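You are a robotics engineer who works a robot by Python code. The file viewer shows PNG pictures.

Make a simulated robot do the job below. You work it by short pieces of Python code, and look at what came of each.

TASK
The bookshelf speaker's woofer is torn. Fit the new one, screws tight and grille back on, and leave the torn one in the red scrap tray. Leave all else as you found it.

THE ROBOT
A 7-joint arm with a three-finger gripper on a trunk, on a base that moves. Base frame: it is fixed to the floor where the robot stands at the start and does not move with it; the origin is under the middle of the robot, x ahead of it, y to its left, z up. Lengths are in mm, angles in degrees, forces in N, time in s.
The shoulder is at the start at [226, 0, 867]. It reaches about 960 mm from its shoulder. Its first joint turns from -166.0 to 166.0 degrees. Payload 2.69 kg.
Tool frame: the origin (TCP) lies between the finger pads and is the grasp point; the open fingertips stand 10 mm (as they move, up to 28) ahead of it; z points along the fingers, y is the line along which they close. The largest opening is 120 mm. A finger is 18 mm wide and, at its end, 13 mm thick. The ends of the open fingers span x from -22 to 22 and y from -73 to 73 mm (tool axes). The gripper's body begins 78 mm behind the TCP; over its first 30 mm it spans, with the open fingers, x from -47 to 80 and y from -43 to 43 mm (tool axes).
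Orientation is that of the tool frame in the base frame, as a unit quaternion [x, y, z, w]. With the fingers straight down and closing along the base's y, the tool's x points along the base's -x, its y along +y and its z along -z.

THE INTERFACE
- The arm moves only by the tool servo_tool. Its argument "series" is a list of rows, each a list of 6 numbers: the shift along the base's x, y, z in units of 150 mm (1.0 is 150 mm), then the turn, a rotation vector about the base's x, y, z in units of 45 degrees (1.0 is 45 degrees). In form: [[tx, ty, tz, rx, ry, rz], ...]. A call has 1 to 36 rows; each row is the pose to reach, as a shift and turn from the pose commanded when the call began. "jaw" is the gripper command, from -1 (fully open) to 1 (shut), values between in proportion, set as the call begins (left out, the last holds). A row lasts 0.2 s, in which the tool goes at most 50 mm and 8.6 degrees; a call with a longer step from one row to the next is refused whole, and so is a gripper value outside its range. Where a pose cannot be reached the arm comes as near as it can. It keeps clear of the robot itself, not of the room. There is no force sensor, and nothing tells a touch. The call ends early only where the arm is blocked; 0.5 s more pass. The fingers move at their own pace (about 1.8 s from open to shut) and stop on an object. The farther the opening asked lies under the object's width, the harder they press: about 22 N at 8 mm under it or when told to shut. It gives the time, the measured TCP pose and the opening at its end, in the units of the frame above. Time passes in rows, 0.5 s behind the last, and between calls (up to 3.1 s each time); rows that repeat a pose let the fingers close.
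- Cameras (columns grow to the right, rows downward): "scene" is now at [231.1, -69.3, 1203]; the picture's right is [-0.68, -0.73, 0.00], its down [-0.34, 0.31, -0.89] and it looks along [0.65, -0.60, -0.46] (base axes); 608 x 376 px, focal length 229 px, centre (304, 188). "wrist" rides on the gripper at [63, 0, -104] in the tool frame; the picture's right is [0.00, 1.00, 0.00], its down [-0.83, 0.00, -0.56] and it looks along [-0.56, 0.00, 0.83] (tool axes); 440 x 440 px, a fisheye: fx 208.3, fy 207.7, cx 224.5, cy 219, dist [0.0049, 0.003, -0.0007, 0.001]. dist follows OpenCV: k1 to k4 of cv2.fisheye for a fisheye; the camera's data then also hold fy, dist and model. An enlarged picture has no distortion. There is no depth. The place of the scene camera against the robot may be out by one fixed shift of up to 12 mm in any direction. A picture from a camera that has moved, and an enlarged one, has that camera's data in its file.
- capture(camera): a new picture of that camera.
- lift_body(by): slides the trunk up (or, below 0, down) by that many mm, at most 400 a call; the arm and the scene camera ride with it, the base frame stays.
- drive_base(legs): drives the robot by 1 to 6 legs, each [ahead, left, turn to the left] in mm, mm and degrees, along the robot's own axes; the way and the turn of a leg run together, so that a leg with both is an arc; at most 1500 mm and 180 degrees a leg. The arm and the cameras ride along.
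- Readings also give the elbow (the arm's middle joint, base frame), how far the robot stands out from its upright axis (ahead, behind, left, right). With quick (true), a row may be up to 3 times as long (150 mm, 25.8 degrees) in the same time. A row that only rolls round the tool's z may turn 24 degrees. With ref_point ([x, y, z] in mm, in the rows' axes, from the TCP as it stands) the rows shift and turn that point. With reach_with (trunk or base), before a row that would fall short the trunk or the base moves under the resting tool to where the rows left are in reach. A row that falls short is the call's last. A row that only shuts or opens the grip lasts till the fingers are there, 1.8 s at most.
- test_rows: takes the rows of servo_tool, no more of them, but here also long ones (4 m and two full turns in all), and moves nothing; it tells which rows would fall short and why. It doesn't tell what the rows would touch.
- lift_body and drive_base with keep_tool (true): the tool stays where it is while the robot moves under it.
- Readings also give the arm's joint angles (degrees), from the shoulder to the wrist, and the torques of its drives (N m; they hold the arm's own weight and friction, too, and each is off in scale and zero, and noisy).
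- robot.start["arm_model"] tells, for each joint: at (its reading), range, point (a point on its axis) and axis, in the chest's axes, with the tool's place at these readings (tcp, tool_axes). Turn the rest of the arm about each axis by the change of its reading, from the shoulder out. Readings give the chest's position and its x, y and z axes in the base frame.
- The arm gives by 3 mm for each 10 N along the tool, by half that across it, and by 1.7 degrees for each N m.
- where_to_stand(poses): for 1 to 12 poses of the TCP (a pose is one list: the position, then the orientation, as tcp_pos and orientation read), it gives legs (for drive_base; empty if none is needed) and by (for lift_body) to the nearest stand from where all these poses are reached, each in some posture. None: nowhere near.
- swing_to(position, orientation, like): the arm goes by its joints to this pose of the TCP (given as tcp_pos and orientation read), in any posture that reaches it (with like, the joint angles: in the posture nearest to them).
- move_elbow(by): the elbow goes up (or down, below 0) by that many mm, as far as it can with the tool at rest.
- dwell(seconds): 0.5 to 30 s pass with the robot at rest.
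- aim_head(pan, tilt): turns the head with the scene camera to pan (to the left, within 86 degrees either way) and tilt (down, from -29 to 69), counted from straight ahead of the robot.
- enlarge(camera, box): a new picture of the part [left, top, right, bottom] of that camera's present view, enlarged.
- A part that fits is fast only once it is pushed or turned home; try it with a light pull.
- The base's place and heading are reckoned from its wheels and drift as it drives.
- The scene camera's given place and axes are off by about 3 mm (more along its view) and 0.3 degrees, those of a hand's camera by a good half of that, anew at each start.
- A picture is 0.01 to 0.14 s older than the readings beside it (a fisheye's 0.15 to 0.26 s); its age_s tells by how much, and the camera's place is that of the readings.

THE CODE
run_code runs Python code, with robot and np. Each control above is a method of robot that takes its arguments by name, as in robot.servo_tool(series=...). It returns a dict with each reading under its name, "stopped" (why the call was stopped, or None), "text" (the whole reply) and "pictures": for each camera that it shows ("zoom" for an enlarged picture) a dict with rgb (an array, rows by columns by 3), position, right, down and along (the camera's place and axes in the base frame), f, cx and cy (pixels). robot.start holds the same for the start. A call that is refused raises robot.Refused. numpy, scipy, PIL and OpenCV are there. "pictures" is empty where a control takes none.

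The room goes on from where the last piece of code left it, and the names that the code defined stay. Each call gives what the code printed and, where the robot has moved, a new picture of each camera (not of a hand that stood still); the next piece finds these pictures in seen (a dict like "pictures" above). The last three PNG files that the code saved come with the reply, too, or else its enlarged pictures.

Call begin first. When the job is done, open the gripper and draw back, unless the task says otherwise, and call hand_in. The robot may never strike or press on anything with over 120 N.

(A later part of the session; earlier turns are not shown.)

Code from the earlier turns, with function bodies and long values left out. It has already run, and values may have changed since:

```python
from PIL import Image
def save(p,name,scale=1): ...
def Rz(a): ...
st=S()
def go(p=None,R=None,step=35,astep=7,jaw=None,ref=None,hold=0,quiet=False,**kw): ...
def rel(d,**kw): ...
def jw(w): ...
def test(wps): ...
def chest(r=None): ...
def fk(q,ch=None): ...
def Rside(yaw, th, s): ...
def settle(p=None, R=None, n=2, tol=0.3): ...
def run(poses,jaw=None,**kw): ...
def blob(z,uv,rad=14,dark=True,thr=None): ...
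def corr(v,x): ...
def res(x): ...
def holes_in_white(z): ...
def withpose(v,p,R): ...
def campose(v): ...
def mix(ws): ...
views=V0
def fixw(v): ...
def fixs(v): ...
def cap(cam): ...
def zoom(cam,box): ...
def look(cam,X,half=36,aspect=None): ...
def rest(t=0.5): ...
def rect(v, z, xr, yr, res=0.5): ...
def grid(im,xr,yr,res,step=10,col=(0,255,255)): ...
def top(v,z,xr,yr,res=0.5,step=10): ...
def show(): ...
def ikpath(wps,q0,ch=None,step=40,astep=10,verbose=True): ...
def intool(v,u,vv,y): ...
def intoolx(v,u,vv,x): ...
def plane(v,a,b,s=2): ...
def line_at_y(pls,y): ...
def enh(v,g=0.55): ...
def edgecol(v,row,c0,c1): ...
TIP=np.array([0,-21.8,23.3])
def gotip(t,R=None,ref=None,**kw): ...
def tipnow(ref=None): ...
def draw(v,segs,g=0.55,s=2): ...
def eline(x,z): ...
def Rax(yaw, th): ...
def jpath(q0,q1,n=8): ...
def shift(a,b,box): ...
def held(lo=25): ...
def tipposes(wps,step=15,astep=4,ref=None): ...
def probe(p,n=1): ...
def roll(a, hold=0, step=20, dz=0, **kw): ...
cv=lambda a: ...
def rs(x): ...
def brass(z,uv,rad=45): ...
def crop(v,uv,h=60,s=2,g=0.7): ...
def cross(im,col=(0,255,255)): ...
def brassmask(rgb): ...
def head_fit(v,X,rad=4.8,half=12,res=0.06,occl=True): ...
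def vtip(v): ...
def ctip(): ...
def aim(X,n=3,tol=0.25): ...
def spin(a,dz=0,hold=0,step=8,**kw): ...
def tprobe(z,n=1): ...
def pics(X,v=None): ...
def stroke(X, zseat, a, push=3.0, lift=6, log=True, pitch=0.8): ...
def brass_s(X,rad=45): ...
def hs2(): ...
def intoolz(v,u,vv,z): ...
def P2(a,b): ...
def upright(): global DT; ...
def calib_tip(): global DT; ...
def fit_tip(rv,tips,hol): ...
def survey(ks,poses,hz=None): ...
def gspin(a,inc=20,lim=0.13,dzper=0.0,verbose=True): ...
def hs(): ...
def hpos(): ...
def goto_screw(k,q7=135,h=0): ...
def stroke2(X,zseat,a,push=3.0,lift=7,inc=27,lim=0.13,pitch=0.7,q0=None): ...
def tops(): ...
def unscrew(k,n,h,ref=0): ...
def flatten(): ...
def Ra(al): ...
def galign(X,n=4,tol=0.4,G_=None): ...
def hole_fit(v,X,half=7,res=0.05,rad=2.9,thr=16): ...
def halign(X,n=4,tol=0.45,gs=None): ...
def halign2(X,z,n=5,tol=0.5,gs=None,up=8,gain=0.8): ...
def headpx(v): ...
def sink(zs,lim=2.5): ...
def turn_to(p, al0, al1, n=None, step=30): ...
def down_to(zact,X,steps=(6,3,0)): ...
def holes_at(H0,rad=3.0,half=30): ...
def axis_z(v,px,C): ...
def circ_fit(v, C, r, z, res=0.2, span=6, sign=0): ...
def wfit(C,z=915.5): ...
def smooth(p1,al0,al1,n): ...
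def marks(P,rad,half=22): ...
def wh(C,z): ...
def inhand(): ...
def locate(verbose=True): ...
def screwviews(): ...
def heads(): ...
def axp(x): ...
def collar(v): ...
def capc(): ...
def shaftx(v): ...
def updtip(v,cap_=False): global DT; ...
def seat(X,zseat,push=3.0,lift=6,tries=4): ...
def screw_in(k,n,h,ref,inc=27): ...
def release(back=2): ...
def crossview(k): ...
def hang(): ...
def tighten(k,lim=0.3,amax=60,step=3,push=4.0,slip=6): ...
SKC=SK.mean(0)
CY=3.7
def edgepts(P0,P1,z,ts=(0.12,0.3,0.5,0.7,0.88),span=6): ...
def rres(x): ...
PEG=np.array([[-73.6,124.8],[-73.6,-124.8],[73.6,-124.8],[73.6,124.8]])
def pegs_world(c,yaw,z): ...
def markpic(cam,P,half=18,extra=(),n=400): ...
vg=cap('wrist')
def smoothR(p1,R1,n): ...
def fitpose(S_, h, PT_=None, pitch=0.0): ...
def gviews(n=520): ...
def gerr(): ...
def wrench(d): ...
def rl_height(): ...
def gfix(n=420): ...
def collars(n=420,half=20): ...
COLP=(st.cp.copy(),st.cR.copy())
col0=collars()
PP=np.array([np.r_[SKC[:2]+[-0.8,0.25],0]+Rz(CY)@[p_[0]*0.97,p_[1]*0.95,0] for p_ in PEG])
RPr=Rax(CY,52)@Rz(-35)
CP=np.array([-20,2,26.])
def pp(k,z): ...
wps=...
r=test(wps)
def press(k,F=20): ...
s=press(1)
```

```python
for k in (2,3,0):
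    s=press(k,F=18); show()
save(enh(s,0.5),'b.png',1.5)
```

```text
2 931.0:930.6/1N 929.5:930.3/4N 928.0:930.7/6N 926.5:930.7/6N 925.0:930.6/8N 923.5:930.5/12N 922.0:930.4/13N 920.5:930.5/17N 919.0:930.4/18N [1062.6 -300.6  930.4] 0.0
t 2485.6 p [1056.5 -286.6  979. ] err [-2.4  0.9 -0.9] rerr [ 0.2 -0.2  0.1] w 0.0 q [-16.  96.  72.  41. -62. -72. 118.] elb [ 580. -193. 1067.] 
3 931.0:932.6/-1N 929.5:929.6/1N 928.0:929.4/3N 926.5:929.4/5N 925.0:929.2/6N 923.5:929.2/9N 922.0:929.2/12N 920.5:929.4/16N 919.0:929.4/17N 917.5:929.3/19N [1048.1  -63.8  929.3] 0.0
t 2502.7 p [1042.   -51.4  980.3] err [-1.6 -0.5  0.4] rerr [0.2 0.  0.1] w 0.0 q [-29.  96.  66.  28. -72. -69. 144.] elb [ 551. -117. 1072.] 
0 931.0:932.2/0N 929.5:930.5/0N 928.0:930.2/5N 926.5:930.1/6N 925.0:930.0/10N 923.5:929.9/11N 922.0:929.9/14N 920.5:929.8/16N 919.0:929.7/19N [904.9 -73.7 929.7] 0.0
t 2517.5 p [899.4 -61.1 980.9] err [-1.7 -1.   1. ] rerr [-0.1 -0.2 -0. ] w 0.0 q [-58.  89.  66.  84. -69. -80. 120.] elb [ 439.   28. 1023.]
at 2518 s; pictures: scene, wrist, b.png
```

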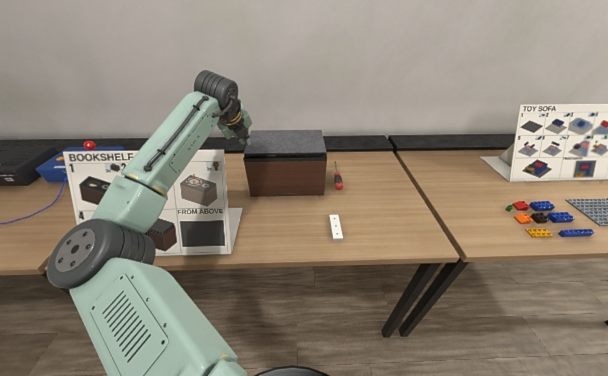

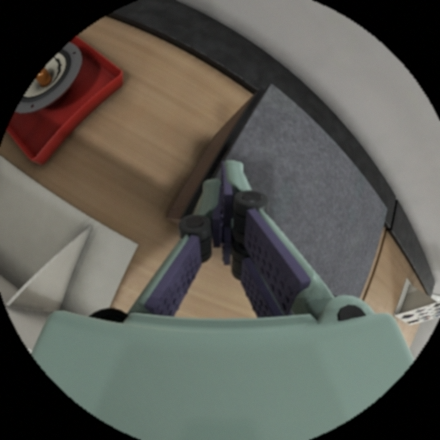

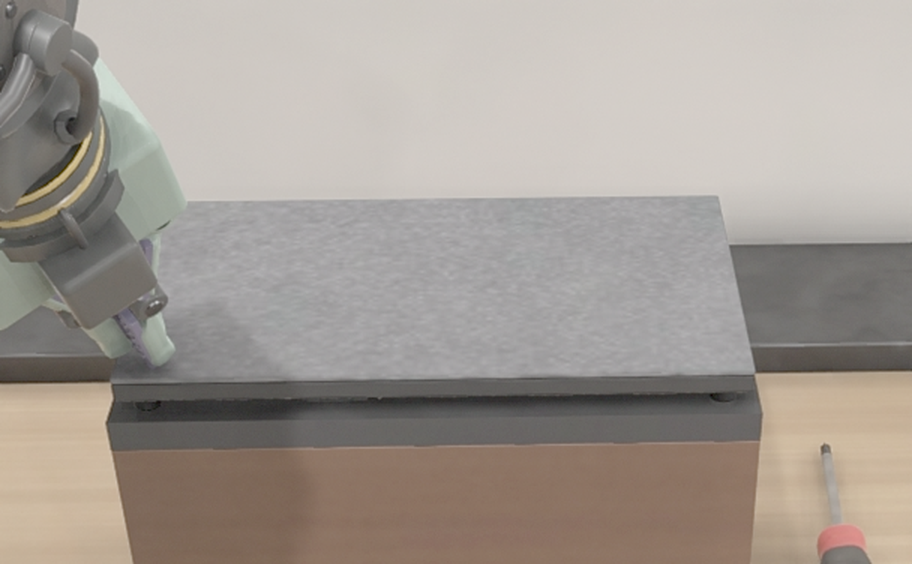

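```python
import linecache
print(chest()[0])
idx=[i for i in range(1,110) if 'GR0' in ''.join(linecache.getlines('code%d'%i))]; print(idx)
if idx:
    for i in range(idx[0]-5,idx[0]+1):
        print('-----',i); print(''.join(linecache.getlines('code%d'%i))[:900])
```

```text
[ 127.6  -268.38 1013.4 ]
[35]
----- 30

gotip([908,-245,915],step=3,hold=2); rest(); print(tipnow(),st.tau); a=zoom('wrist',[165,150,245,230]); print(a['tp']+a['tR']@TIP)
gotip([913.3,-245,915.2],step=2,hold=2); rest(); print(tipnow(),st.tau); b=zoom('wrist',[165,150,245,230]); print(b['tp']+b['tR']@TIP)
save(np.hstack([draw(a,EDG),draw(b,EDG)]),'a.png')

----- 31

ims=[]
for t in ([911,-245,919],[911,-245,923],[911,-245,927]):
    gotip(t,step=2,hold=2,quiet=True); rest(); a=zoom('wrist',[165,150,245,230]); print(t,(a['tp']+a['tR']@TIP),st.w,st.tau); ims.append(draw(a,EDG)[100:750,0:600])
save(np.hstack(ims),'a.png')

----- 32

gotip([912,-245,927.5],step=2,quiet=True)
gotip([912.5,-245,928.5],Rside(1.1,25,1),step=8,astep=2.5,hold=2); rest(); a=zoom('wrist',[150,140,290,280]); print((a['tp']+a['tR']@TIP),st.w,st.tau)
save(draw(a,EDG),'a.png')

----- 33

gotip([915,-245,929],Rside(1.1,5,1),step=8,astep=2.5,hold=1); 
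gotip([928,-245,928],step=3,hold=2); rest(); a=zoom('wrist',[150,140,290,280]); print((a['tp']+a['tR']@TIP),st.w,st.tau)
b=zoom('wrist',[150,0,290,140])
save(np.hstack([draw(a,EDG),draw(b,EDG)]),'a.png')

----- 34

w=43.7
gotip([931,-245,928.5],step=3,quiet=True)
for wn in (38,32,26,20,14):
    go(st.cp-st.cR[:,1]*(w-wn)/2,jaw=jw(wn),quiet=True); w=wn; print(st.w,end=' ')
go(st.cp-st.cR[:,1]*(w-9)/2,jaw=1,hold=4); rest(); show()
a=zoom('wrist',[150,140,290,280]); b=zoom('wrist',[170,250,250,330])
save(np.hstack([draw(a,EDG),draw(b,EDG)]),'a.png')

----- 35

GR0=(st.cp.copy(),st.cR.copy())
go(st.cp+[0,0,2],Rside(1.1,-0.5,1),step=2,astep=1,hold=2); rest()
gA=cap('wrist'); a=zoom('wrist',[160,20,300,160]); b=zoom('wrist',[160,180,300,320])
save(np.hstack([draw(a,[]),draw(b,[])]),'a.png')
at 2518 s; pictures: none, as the robot has not moved
```

```python
RH=Rside(CY,43,1); YH=-205; XE=901.6
rel([0,0,25],step=15,quiet=True)
go([860,-205,1010],RH,step=20,astep=5,jaw=jw(43.7))
gotip([XE-24,YH,935],RH,step=15,quiet=True); gotip([XE-24,YH,917],RH,step=6,hold=1); rest(); offh=st.cp-st.p; print(offh)
gotip(np.array([XE-6.3,YH,916.5])+0.7*offh,step=5,hold=2); rest(); print(tipnow().round(1))
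def eline(dx,z): return (np.array([XE+dx-np.tan(np.radians(CY))*60,YH+60,z]),np.array([XE+dx+np.tan(np.radians(CY))*60,YH-60,z]))
EDG=[(*eline(-3.5,910.3),(255,0,0)),(*eline(0,919),(0,255,0)),(*eline(0,928),(0,255,255)),(*eline(-3.5,896),(255,255,0))]
h0=zoom('wrist',[165,150,245,230]); print((h0['tp']+h0['tR']@TIP).round(1)); save(draw(h0,EDG),'a.png')
```

```text
t 2521.2 p [ 856.9 -206.2 1007.4] err [-3.1 -1.2 -2.6] rerr [ 0.2 -0.3 -0. ] w 43.8 q [-52.  83.  61. 107. -54. -89.  44.] elb [465.  11. 990.] 
t 2523.7 p [ 874.9 -206.2  948.4] err [-0.5 -1.1 -0.4] rerr [ 0.2 -0.2 -0.1] w 43.8 q [-53.  78.  66. 107. -48. -84.  44.] elb [462.   4. 953.] 
[0.57 1.01 0.53]
t 2525.5 p [ 890.6 -206.2  949.2] err [-3.  -1.7  0.5] rerr [ 0.2 -0.2 -0.1] w 43.8 q [-51.  79.  67. 103. -49. -82.  45.] elb [468.   1. 959.] 
[ 892.8 -206.   917.1]
[ 842.1 -167.2  960.4]
at 2526 s; pictures: scene, wrist, a.png
```

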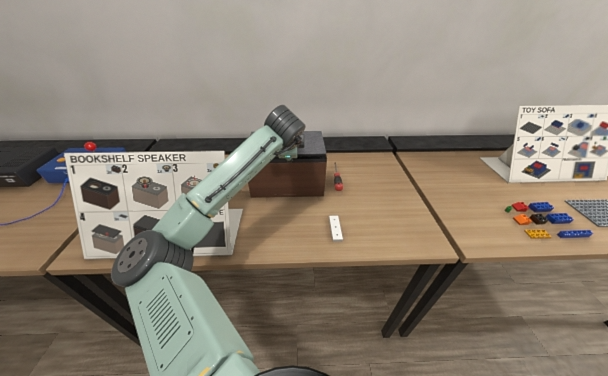

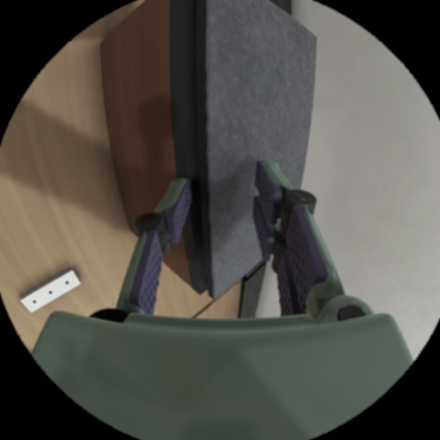

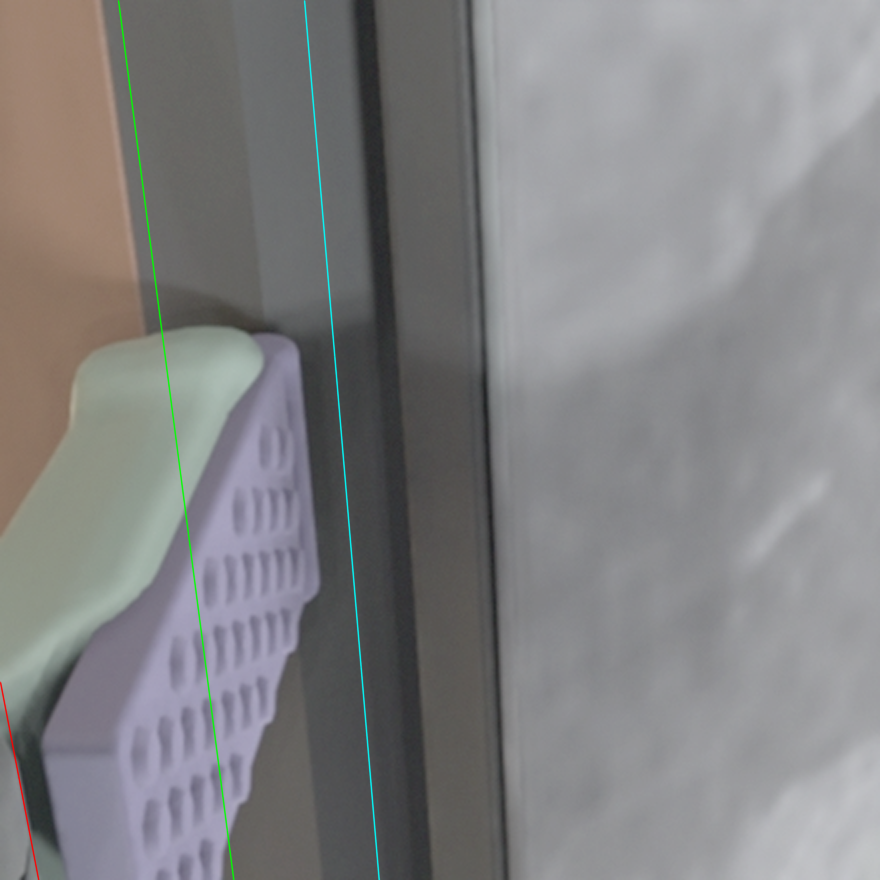

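```python
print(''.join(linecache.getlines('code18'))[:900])
CPRESS=np.array([-20,2,26.])
try:
    CP=np.mean([v['tR'].T@(v['position']-v['tp']) for v in views],0); print(CP)
except Exception as e: print('ERR',e)
h0=zoom('wrist',[165,150,245,230]); print((h0['tp']+h0['tR']@TIP).round(1),tipnow().round(1))
print(h0['tR'].T@(h0['position']-h0['tp']), vg['tR'].T@(vg['position']-vg['tp']))
save(draw(h0,EDG),'a.png')
```

```text
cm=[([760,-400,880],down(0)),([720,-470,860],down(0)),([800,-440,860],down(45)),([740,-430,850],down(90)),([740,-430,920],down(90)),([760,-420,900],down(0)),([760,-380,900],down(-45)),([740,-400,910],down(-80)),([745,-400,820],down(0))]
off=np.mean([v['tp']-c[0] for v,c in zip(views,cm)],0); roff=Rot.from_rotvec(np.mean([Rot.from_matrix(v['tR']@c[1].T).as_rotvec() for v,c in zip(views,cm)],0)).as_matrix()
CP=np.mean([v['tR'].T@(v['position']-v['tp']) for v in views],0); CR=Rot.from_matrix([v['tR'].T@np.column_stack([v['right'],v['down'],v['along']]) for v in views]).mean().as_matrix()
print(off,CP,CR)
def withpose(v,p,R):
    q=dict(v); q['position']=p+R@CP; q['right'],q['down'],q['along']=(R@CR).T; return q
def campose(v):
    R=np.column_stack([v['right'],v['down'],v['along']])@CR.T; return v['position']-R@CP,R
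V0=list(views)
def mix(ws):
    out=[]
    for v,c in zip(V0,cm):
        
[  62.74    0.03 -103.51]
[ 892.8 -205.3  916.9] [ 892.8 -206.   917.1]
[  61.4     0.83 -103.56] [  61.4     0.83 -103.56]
at 2526 s; pictures: a.png
```

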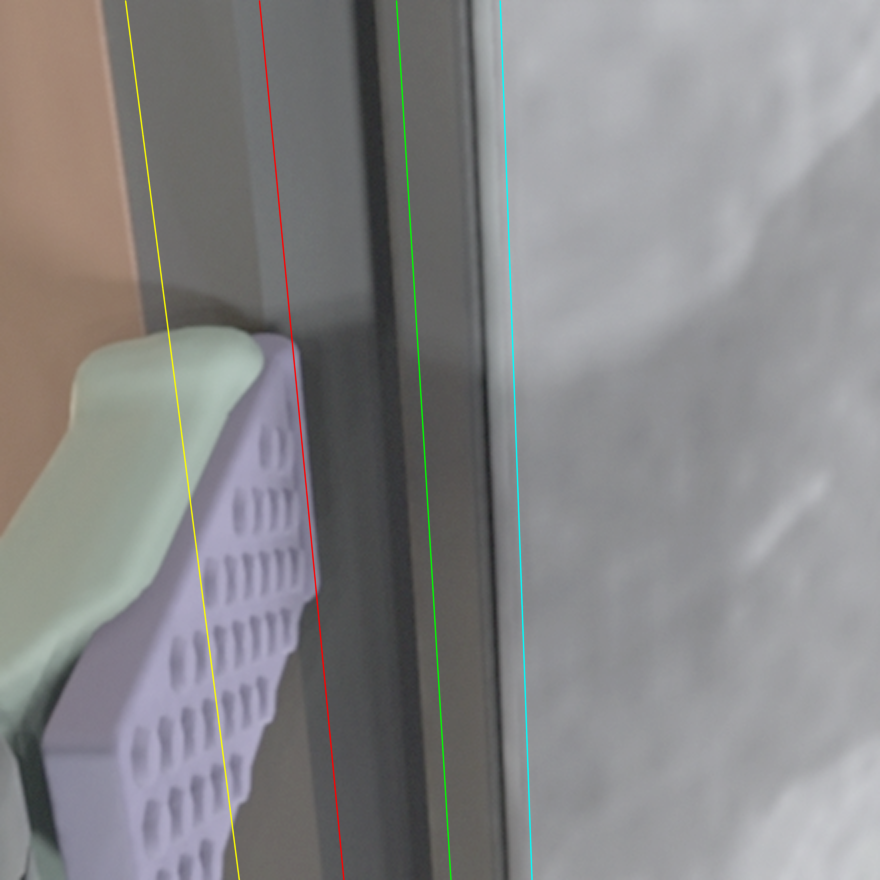

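```python
print(tipnow())
print(CP, CPRESS if 'CPRESS' in globals() else None)
print(PP)
```

```text
[ 892.77 -206.    917.07]
[  62.74    0.03 -103.51] [-20.   2.  26.]
[[ 905.93  -72.94    0.  ]
 [ 921.23 -309.57    0.  ]
 [1063.72 -300.36    0.  ]
 [1048.42  -63.73    0.  ]]
at 2526 s; pictures: none, as the robot has not moved
```

```python
v=zoom('wrist',[165,150,245,230]); 
Image.fromarray(enh(v,0.55)).save('a.png')
v2=cap('wrist'); save(enh(v2,0.6),'b.png',2)
v3=cap('scene'); save(v3,'c.png',2)
print(st.p,st.w,XE)
```

```text
[ 890.49 -206.22  948.9 ] 43.8 901.6
at 2526 s; pictures: a.png, b.png, c.png
```

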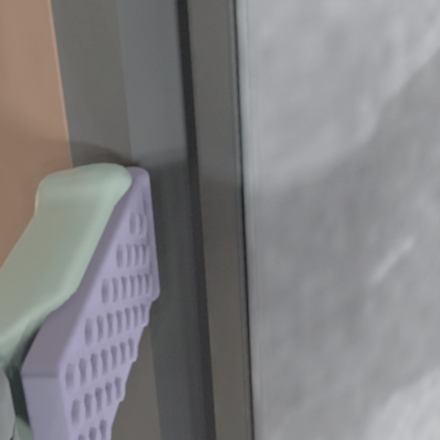

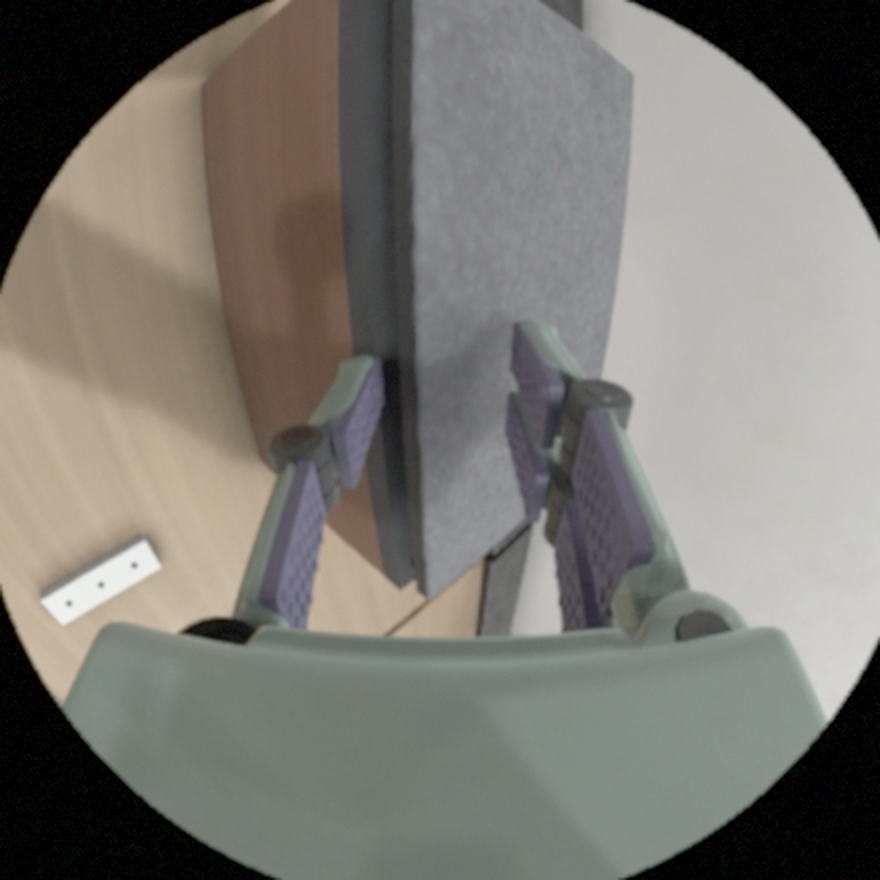

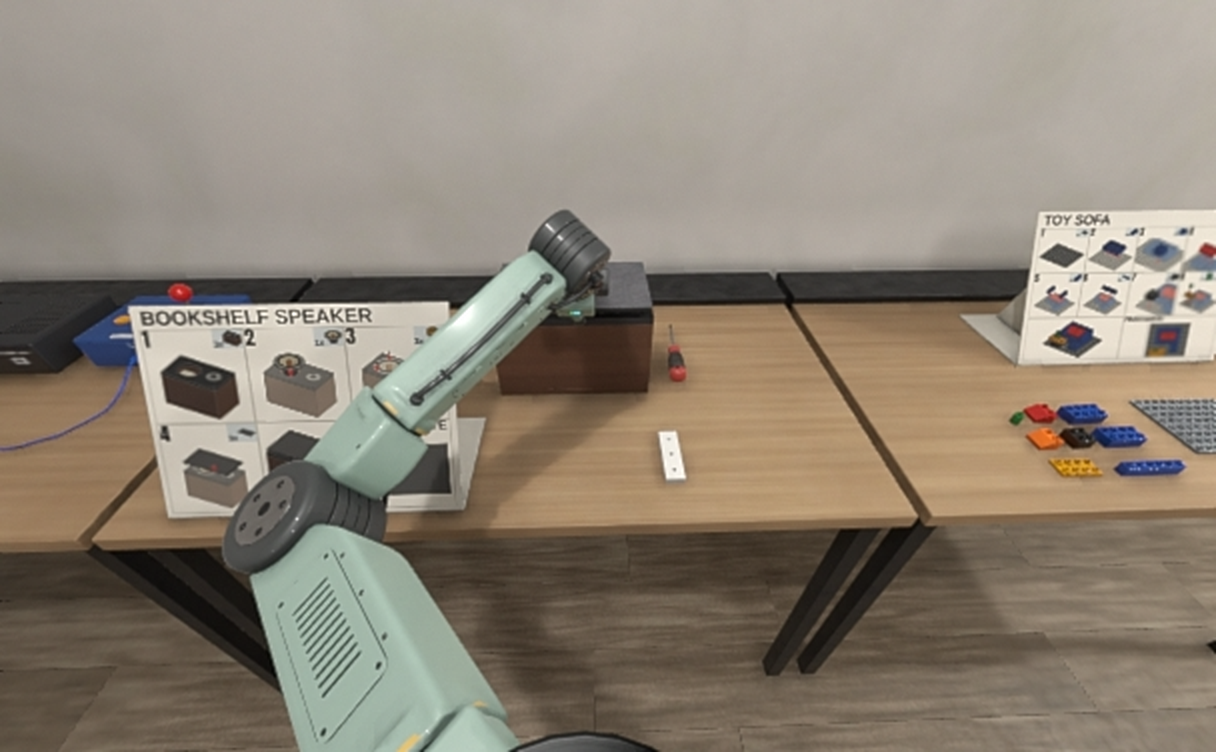

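```python
ct=st.cp+st.cR@TIP if hasattr(st,'cp') else None
print(ct, tipnow(), [a for a in dir(st) if not a.startswith('_')])
off=ct-tipnow(); print(off)
rest(); tb=st.tau.copy()
gotip(np.array([897.8,-206,915.3])+off,step=1.5,hold=2,quiet=True); rest()
print(tipnow(), wrench(st.tau-tb))
v=zoom('wrist',[165,150,245,230]); Image.fromarray(enh(v,0.55)).save('a.png')
```

```text
[ 895.7  -204.29  916.87] [ 892.77 -206.    917.07] ['R', 'cR', 'capd', 'cp', 'p', 'q', 'r', 'rad', 'tau', 'w']
[ 2.93  1.7  -0.2 ]
[ 898.44 -206.99  914.76] (array([-2. , -0.3,  1.3]), array([-0.08,  0.09, -0.09]))
at 2528 s; pictures: scene, wrist, a.png
```

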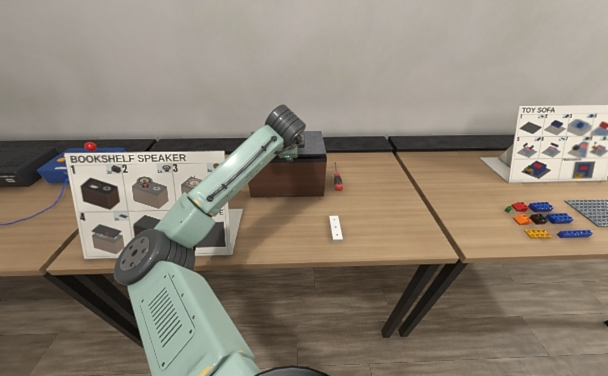

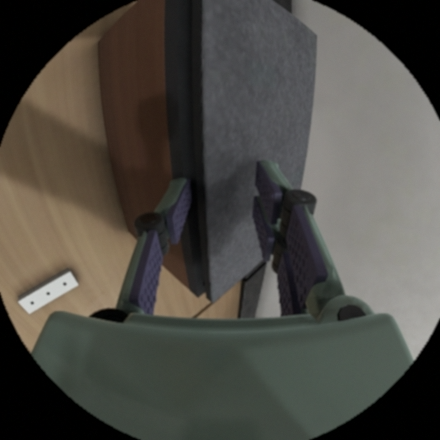

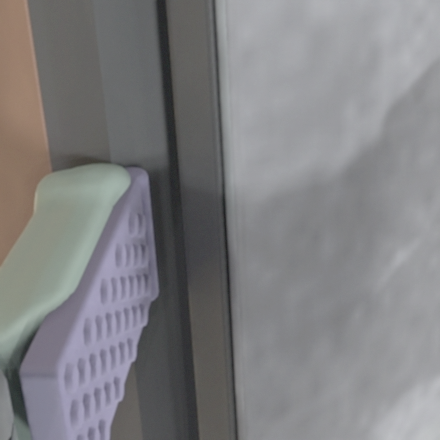

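```python
ims=[]
for x in [900,902,904]:
    gotip(np.array([x,-206,915.6])+off,step=1.0,hold=2,quiet=True); rest()
    print(x,tipnow().round(1), wrench(st.tau-tb))
    v=zoom('wrist',[165,150,245,230]); ims.append(enh(v,0.55))
    if np.linalg.norm(wrench(st.tau-tb)[0])>8: break
Image.fromarray(np.hstack(ims)).save('a.png')
```

```text
900 [ 899.2 -205.   917.4] (array([-4.4, -0.9,  3.4]), array([-0.08,  0.08, -0.04]))
902 [ 902.5 -205.5  919. ] (array([-2.3, -0.9,  5.1]), array([-0.02,  0.64,  0.04]))
904 [ 905.4 -204.9  918.1] (array([-2.2, -0.1,  3. ]), array([0.01, 0.14, 0.01]))
at 2533 s; pictures: scene, wrist, a.png
```

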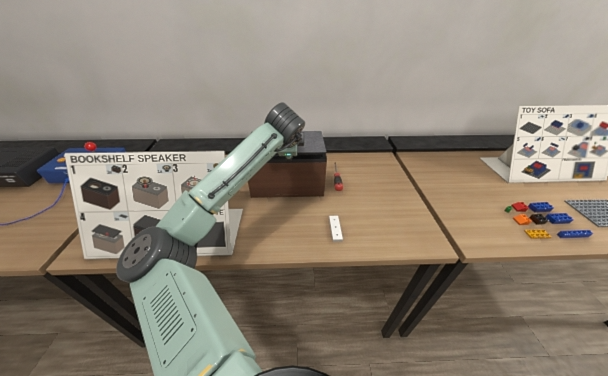

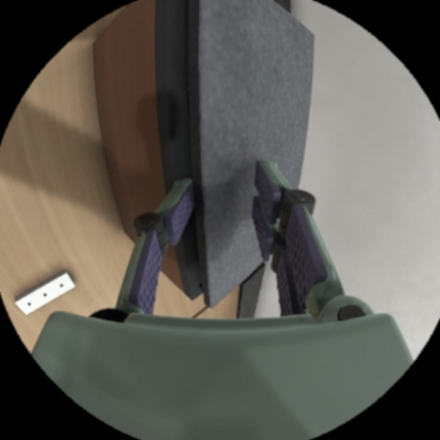

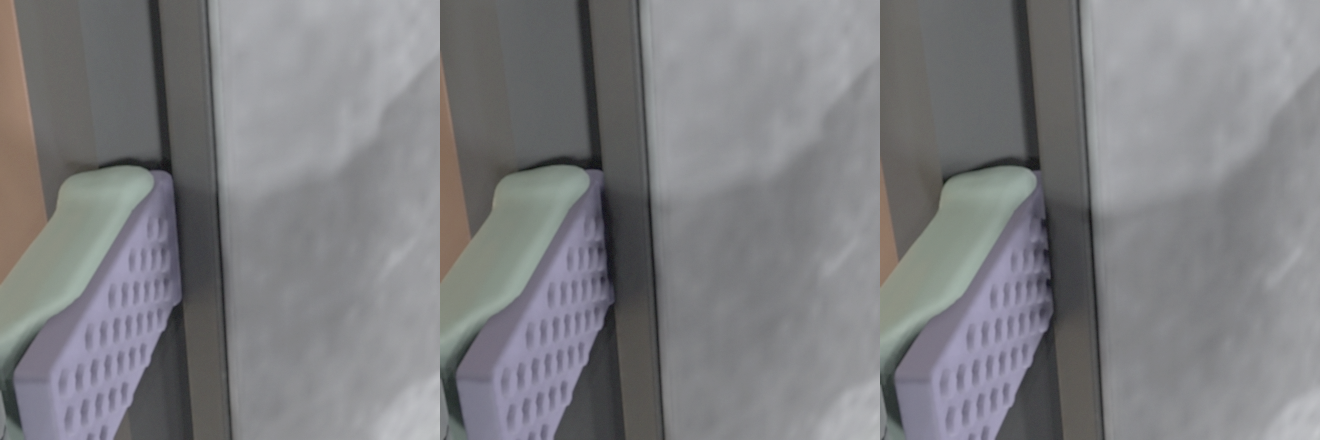

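```python
print(st.w)
ims=[]; 
for z in [916.6,917.6,918.6,919.6]:
    gotip(np.array([904,-206,z])+off,step=1.0,hold=2,quiet=True); rest()
    F_,M_=wrench(st.tau-tb)
    print(z,tipnow().round(1), st.w, F_,M_)
    v=zoom('wrist',[165,150,245,230]); ims.append(draw(v,EDG,s=1))
    if F_[2]<-4: break
Image.fromarray(np.hstack(ims)).save('a.png')
```

```text
43.9
916.6 [ 905.4 -204.9  918.1] 43.6 [-2.7  0.1  2.4] [-0.04 -0.07 -0.  ]
917.6 [ 905.6 -204.9  918.5] 43.6 [-1.5  0.1  2.1] [-0.07 -0.02 -0.05]
918.6 [ 905.8 -204.8  917.5] 43.6 [-1.5 -0.1  2.3] [-0.03  0.07 -0.02]
919.6 [ 905.6 -204.9  917.9] 43.5 [1.1 0.1 1. ] [-0.02 -0.02 -0.02]
at 2538 s; pictures: scene, wrist, a.png
```

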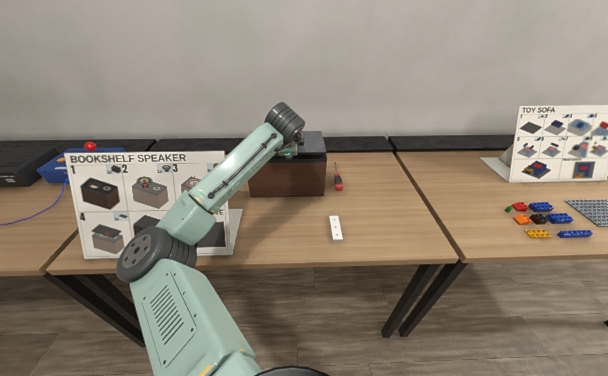

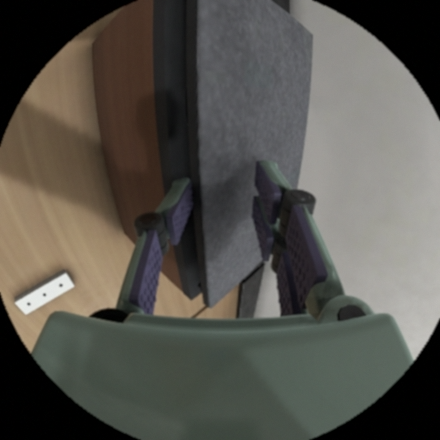

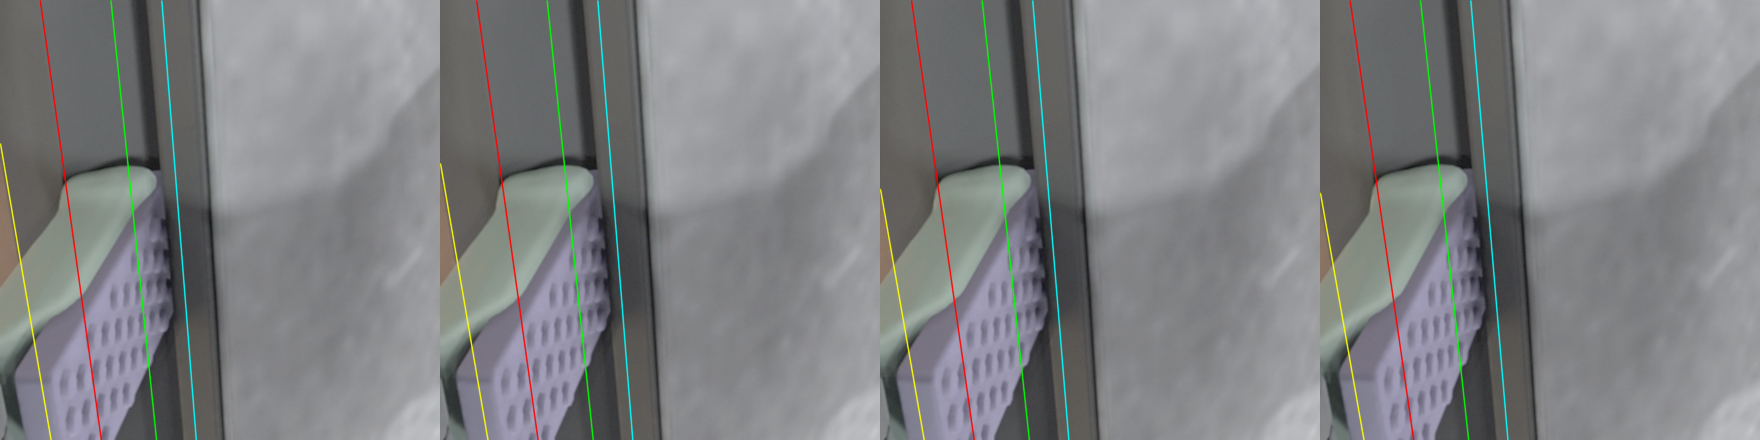

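```python
ims=[]; 
for z in [920.6,921.6,922.6,923.6]:
    gotip(np.array([904,-206,z])+off,step=1.0,hold=2,quiet=True); rest()
    F_,M_=wrench(st.tau-tb)
    print(z,tipnow().round(1), st.w, F_,M_)
    v=zoom('wrist',[165,150,245,230]); ims.append(draw(v,EDG,s=1))
    if F_[2]<-3: break
Image.fromarray(np.hstack(ims)).save('a.png')
```

```text
920.6 [ 906.3 -204.8  919.5] 43.5 [1.4 0.4 0.6] [-0.05 -0.05 -0.04]
921.6 [ 906.9 -203.9  919.2] 43.5 [ 0.4  0.6 -0. ] [-0.06 -0.13 -0.08]
922.6 [ 906.  -204.7  920.6] 43.5 [-0.4  0.5 -1.3] [-0.07 -0.1  -0.07]
923.6 [ 904.5 -204.8  922.3] 43.5 [ 0.4  0.3 -1. ] [-0.03 -0.   -0.02]
at 2542 s; pictures: scene, wrist, a.png
```

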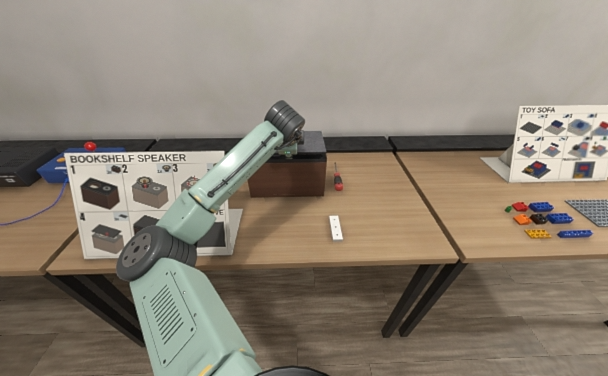

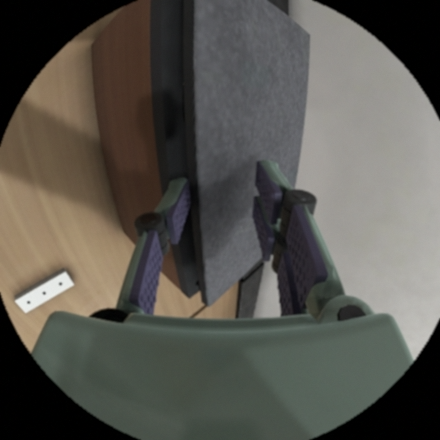

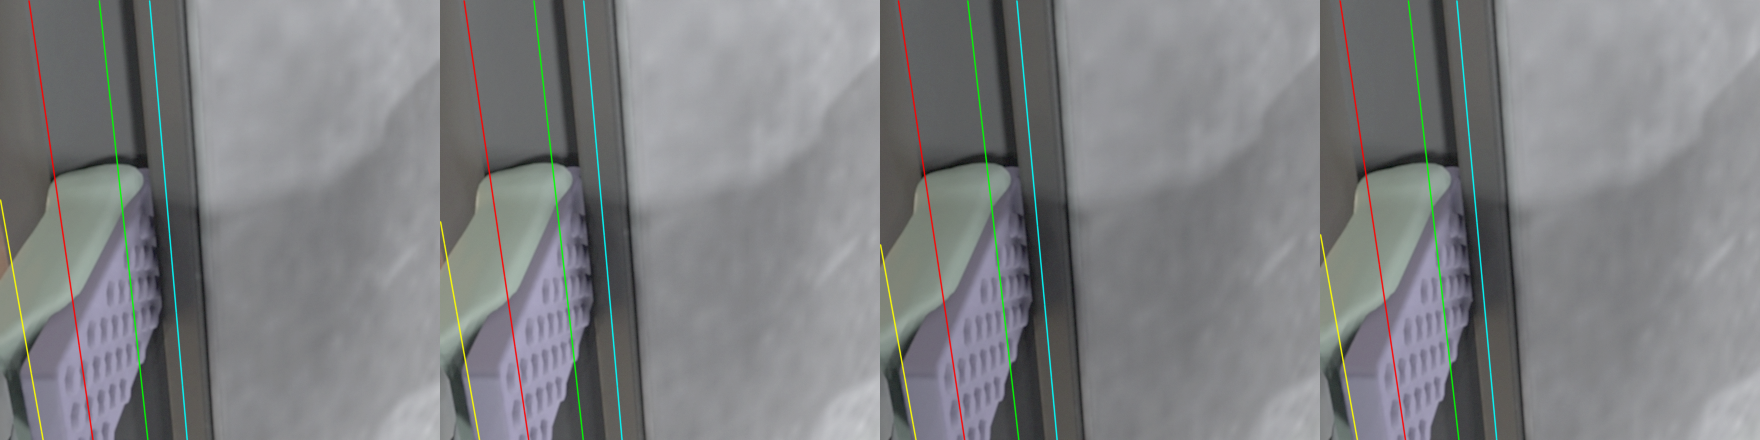

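```python
ims=[]; 
for z in [924.6,925.6,926.6,927.6]:
    gotip(np.array([904.5,-206,z])+off,step=1.0,hold=2,quiet=True); rest()
    F_,M_=wrench(st.tau-tb)
    print(z,tipnow().round(1), st.w, F_,M_)
    v=zoom('wrist',[165,150,245,230]); ims.append(draw(v,EDG,s=1))
    if F_[2]<-3: break
Image.fromarray(np.hstack(ims)).save('a.png')
```

```text
924.6 [ 905.7 -204.5  922.9] 43.5 [-0.6 -0.4 -0.8] [0.01 0.   0.06]
925.6 [ 906.7 -204.7  925. ] 43.5 [-0.3  0.2 -1.1] [-0.03 -0.14 -0.03]
926.6 [ 906.8 -205.   925.5] 43.5 [-0.4  0.2 -1.3] [-0.03 -0.17 -0.05]
927.6 [ 906.6 -205.1  926.3] 43.5 [-0.5  0.5 -1.2] [-0.08 -0.15 -0.1 ]
at 2547 s; pictures: scene, wrist, a.png
```

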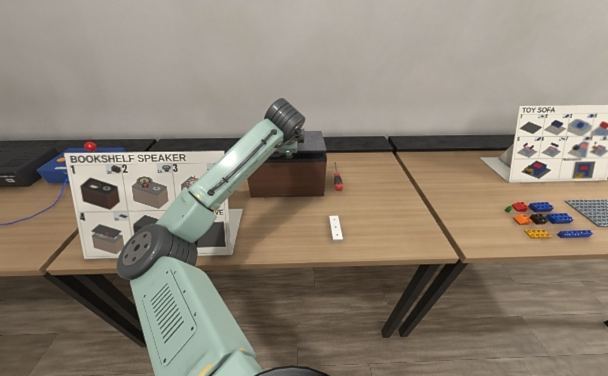

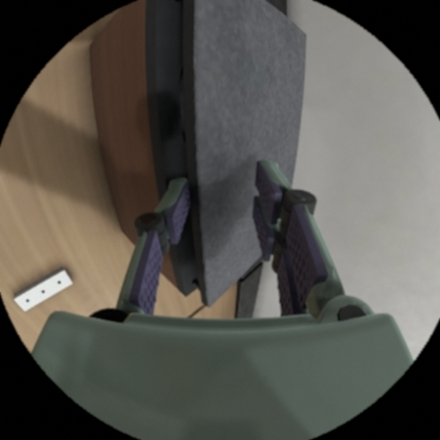

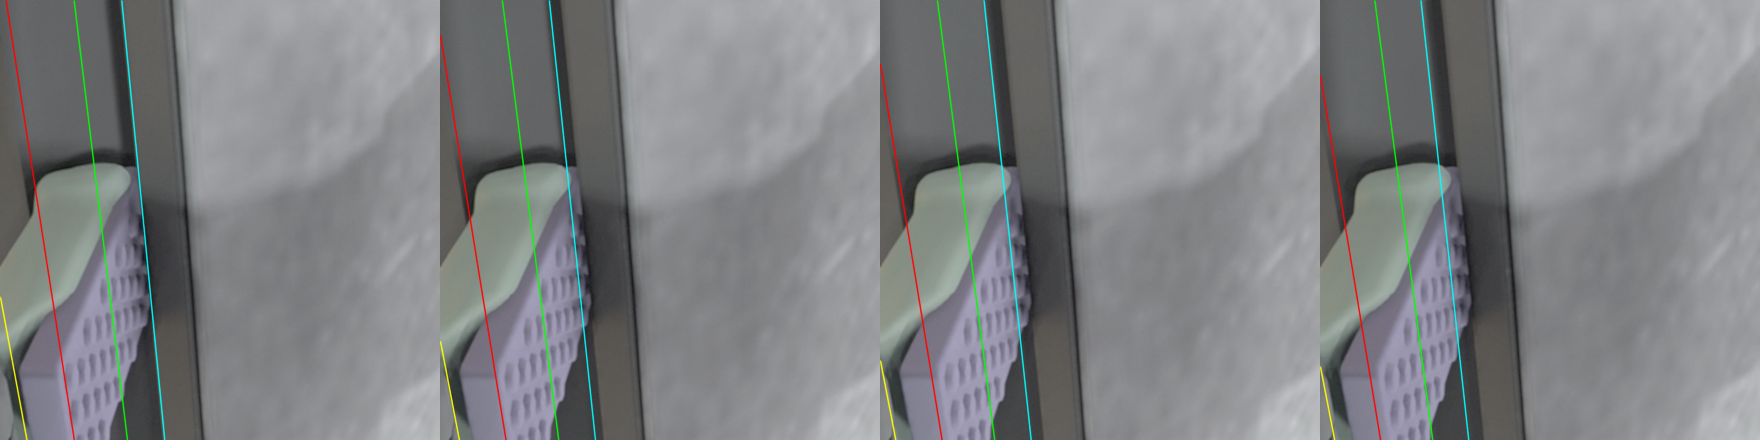

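```python
def desc(v):
    if isinstance(v,np.ndarray): return 'arr'+str(v.shape)
    if isinstance(v,(list,tuple)): return type(v).__name__+'[%d]'%len(v)
    if isinstance(v,dict): return 'dict[%s]'%(','.join(list(map(str,v.keys()))[:3]))
    if callable(v): return None
    return type(v).__name__
out=[]
for k,v_ in list(globals().items()):
    if k.startswith('__'): continue
    d=desc(v_)
    if d and d not in('module',): out.append(k+':'+d)
print(' '.join(out))
```

```text
robot:Robot seen:dict[scene,wrist] r:dict[stopped,text,every row is in reach] z:float ims:list[4] pan:int tilt:int p:arr(3,) s0:dict[position,right,down] z0:dict[position,right,down] s1:dict[position,right,down] z1:dict[position,right,down] n:arr(3,) a:arr(420, 1680, 3) b:arr(750, 550, 3) uv:arr(2,) s2:dict[position,right,down] z2:dict[position,right,down] z3:dict[position,right,down] z4:dict[position,right,down] H:float64 RT:arr(3, 3) Z2:dict[position,right,down] Z3:dict[position,right,down] Z4:dict[position,right,down] S2:dict[position,right,down] RD:arr(3, 3) st:S w1:dict[position,right,down] zz1:dict[position,right,down] w2:dict[position,right,down] zz2:dict[position,right,down] o:arr(3,) d:arr(7,) s:dict[position,right,down] c:arr(3,) zf:float AM:dict[at,range,point] AX:arr(7, 3) PT:arr(7, 3) Q0:arr(7,) RNG:arr(7, 2) TA:arr(3, 3) TC:arr(3,) C:arr(3, 3) dx:int dy:int dz:int th:int views:list[9] BL:arr(3,) R:arr(3, 3) BH:arr(3, 3) it:int obs:list[3] k:int X:arr(3,) e:arr(2,) v:dict[position,right,down] f:dict[x,cost,fun] h:int cm:list[9] off:arr(3,) roff:arr(3, 3) CP:arr(3,) CR:arr(3, 3) V0:list[9] ws:tuple[3] XC:arr(6,) XS:arr(3,) sd1:dict[position,right,down] sd2:dict[position,right,down] g1:dict[position,right,down] g1f:dict[position,right,down] g2:dict[position,right,down] t1f:dict[position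,right,down] g3:dict[position,right,down] ch:tuple[2] wps:list[15] q0:list[7] q:list[7] m:arr(3,) el:arr(3,) f1:dict[position,right,down] h1:dict[position,right,down] x:int y:int f2:dict[position,right,down] row:list[3] E:list[4] pl:tuple[2] pts:list[2] TIP:arr(3,) RH:arr(3, 3) f3:dict[position,right,down] EDG:list[4] t:arr(3,) w:float64 wn:int GR0:tuple[2] gA:dict[position,right,down] gA1:dict[position,right,down] gA2:dict[position,right,down] GR1:tuple[3] RG:arr(3, 3) za:dict[position,right,down] e1:dict[position,right,down] e2:dict[position,right,down] GP:tuple[2] gP:list[3] gQ:dict[position,right,down] w_:tuple[2] qs:list[6] P:arr(3,) d1:dict[position,right,down] RS:arr(3, 3) HP:arr(3,) d2:dict[position,right,down] SD0:arr(3, 3) SDG:tuple[2] d3:dict[position,right,down] RS2:arr(3, 3) e1z:dict[position,right,down] l:str r_:float _:dict[position,right,down] ang:float64 sdA:dict[position,right,down] p1:dict[position,right,down] p2:dict[position,right,down] p1b:dict[position,right,down] RA:arr(3, 3) p3:dict[position,right,down] p4:dict[position,right,down] AXG:tuple[2] axA:dict[position,right,down] DT:arr(3,) ps:list[14] rv:list[4] TB:list[4] tz:dict[position,right,down] tips:list[4] hol:list[4] SC:arr(3, 3) so:list[3] tiles:list[4] im1:arr(400, 400, 3) im2:arr(400, 400, 3) T:list[3] HB:list[4] h0:dict[position,right,down] im:arr(400, 400, 3) XY:list[2] i:int t0:arr(7,) zs:float B0:list[3] hB:dict[position,right,down] CPt:arr(3,) RP:arr(3, 3) hC:dict[position,right,down] hole:tuple[2] tp_:tuple[2] zr:float64 tz2:dict[position,right,down] xy:arr(2,) res_:dict[0,1,2] P0:arr(440, 880, 3) P1:arr(440, 880, 3) hA:dict[position,right,down] b0:arr(3,) s0_:dict[position,right,down] b1:arr(3,) s1_:dict[position,right,down] hD:dict[position,right,down] obsS:dict[0,1,2] yaw:float64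 nv:list[3] NH:arr(3, 3) G:arr(3,) GB:list[4] v2:dict[position,right,down] va:dict[position,right,down] vb:dict[position,right,down] vc:dict[position,right,down] v0:dict[position,right,down] zt:int tgt:arr(3,) GS:arr(2,) al:float64 v1:dict[position,right,down] OW:arr(3,) vw:dict[position,right,down] OH0:arr(3, 3) A1:arr(2, 3) i1:list[3] vA:dict[position,right,down] A2:arr(2, 3) i2:arr(267, 1068, 3) vB:dict[position,right,down] OH:arr(3, 3) nm:str px:tuple[2] vt1:dict[position,right,down] vt2:dict[position,right,down] Wr:arr(3,) OW2:arr(3,) GP_:arr(2,) WB:list[4] log:list[8] v0_:dict[position,right,down] t1:arr(7,) BH0:arr(3, 3) SK0:arr(4, 3) B1:arr(3, 3) BC:arr(3,) SK:arr(4, 3) Bm:arr(3, 3) vs1:list[3] Sm:arr(4, 3) vs2:list[4] LM:arr(3, 3) BHr:arr(3, 3) BCr:arr(3,) NW:arr(3,) vn0:dict[position,right,down] al0:int WC:arr(3,) PH:float dph:float64 Ha:arr(3, 3) ia:arr(267, 1068, 3) vsa:list[3] Hb:arr(3, 3) ib:arr(267, 1068, 3) vsb:list[3] A:list[2] M:arr(3, 3) DT0:arr(3,) Hh:arr(3,) r1:arr(3,) Tp:arr(3,) r2:arr(2,) Bk:arr(3,) r3:arr(2,) ax:arr(3,) g4:dict[position,right,down] Hh2:arr(3,) g5:dict[position,right,down] Hh3:arr(3,) g6:dict[position,right,down] g7:dict[position,right,down] g8:dict[position,right,down] g9:dict[position,right,down] g10:dict[position,right,down] c9:arr(2,) c10:arr(2,) TIPPX:arr(2,) CREF:arr(2,) g11:dict[position,right,down] cp_:arr(2,) vh:dict[position,right,down] g_:dict[position,right,down] CAPREF:arr(2,) c0:arr(350, 350, 3) c1:arr(350, 350, 3) c2:arr(350, 350, 3) c3:arr(350, 350, 3) vz:dict[position,right,down] T_:arr(3,) Sa:arr(4, 3) va_:list[4] Sb:arr(4, 3) vb_:list[4] SKC:arr(3,) CY:float gv:dict[position,right,down] gv0:dict[position,right,down] Cn:list[4] GC:arr(5,) gy:float64 u:arr(3,) GT:arr(3,) PLACE:arr(3,) am:dict[at,range,point] J:NoneType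 PEG:arr(4, 2) PW:arr(4, 3) d_:int vpre:dict[position,right,down] vg:dict[position,right,down] PTOOL:arr(4, 3) i0:list[3] PW2:arr(4, 3) pP:arr(3,) RP2:arr(3, 3) E_:arr(4, 3) Rcur:arr(3, 3) yax:arr(3,) piv:arr(3,) Rn:arr(3, 3) ub:arr(3,) vside:dict[position,right,down] COLP:tuple[2] col0:arr(420, 1680, 3) RPr:arr(3, 3) PP:arr(4, 3) idx:list[1] YH:int XE:float offh:arr(3,) CPRESS:arr(3,) v3:dict[position,right,down] ct:arr(3,) tb:arr(7,) F_:arr(3,) M_:arr(3,) out:list[317]
at 2547 s; pictures: none, as the robot has not moved
```

```python
import linecache
gotip(np.array([904.5,-206,919.5])+off,step=1.0,hold=2,quiet=True); rest()
v=zoom('wrist',[165,150,245,230]); i1=draw(v,EDG,s=1); print(tipnow().round(1),wrench(st.tau-tb))
gotip(np.array([899,-206,919.0])+off,step=1.0,hold=0,quiet=True)
gotip(np.array([890,-206,920.0])+off,step=2.0,hold=2,quiet=True); rest()
v=zoom('wrist',[165,150,245,230]); i2=draw(v,EDG,s=1); print(tipnow().round(1),wrench(st.tau-tb))
save(np.hstack([i1,i2]),'a.png')
print(COLP[0])
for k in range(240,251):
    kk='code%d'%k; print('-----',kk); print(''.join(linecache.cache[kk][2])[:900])
```

```text
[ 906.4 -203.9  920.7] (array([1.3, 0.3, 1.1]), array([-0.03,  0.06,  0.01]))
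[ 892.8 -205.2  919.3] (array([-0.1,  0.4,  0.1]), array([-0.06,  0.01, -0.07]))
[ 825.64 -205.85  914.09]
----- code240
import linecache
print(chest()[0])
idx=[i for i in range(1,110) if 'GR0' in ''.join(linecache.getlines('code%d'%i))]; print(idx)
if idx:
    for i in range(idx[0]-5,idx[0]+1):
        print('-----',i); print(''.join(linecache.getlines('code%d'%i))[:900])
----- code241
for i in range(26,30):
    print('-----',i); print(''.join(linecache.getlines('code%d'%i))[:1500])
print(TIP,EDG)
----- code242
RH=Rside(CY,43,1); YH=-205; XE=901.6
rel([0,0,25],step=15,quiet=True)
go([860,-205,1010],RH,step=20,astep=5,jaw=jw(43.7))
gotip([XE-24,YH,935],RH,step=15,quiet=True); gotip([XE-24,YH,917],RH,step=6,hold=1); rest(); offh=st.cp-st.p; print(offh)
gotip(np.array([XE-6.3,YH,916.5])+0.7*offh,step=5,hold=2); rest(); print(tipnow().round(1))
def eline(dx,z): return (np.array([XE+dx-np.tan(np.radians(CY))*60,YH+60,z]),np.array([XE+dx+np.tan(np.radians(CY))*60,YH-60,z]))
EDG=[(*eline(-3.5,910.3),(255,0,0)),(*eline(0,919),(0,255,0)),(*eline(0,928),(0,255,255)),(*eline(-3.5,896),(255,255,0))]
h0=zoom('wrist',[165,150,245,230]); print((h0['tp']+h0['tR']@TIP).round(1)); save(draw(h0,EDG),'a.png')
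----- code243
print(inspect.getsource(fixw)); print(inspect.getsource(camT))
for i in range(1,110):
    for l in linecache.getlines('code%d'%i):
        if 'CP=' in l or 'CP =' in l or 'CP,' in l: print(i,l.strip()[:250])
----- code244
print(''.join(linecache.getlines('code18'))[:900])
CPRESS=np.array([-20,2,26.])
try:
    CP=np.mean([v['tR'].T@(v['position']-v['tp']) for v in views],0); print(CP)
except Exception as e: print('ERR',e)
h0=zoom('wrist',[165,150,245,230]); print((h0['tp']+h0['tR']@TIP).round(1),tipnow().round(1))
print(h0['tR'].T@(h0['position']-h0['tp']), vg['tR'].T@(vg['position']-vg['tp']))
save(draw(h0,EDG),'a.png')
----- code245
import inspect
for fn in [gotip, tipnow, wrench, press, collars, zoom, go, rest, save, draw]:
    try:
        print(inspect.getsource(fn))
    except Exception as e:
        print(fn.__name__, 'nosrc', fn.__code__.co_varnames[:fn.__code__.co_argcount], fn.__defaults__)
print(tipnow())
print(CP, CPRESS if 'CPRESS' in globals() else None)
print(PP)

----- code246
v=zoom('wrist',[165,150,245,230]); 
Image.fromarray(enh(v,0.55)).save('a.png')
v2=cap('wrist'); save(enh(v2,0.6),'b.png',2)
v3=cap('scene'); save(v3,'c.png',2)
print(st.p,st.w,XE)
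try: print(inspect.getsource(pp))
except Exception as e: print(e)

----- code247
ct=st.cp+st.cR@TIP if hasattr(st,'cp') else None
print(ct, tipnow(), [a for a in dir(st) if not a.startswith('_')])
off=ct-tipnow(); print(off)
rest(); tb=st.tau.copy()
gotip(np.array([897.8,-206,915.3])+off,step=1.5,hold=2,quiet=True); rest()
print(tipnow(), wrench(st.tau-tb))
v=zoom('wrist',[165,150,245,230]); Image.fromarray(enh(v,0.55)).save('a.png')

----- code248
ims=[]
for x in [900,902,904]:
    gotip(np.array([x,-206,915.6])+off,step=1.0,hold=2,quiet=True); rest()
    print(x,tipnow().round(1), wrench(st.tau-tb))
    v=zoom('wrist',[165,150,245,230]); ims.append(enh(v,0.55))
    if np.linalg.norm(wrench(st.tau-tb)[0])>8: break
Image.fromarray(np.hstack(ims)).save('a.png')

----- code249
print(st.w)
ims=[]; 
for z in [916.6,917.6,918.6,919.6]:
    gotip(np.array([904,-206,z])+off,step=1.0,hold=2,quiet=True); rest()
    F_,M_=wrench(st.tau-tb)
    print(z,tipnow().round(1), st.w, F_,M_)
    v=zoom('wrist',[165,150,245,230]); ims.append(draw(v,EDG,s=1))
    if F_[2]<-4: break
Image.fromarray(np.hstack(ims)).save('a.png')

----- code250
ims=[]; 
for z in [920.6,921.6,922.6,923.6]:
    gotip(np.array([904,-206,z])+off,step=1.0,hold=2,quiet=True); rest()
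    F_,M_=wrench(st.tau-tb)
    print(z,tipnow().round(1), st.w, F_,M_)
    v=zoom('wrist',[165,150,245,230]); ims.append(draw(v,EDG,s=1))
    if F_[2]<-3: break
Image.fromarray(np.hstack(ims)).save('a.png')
at 2554 s; pictures: scene, wrist, a.png
```

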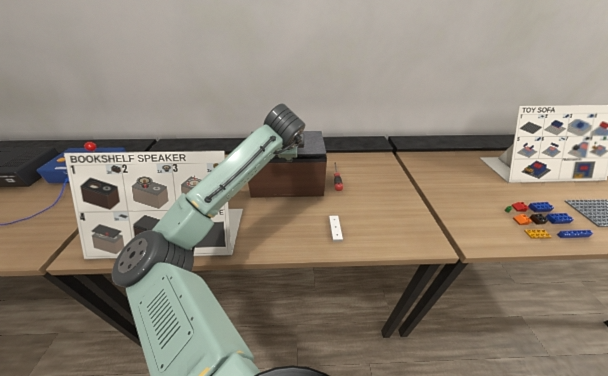

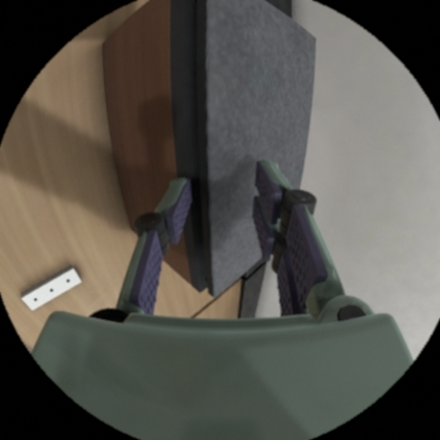

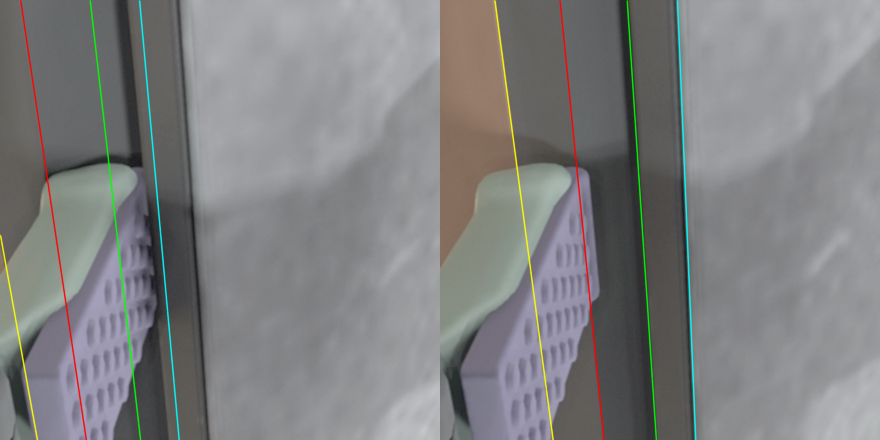

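```python
r=test([(np.array([860,-206,955.]),RH),(np.array([825.6,-206,945.]),Rside(CY,10,1)),COLP])
if 'every row' in r['text']:
    go([860,-206,955],RH,step=12,quiet=True)
    go([825.6,-206,945],Rside(CY,10,1),step=12,astep=5,quiet=True)
    go(*COLP,step=10,astep=4,hold=2); rest()
    col1=collars(); save(np.vstack([col0,col1]),'a.png')
```

```text
every row is in reach
t 2557.9 p [ 825.6 -207.2  911.9] err [-0.  -1.3 -2.2] rerr [0.  0.1 0.1] w 43.7 q [-74.  49.  89. 128.  14. -52.  31.] elb [331. -11. 782.]
at 2558 s; pictures: scene, wrist, a.png
```

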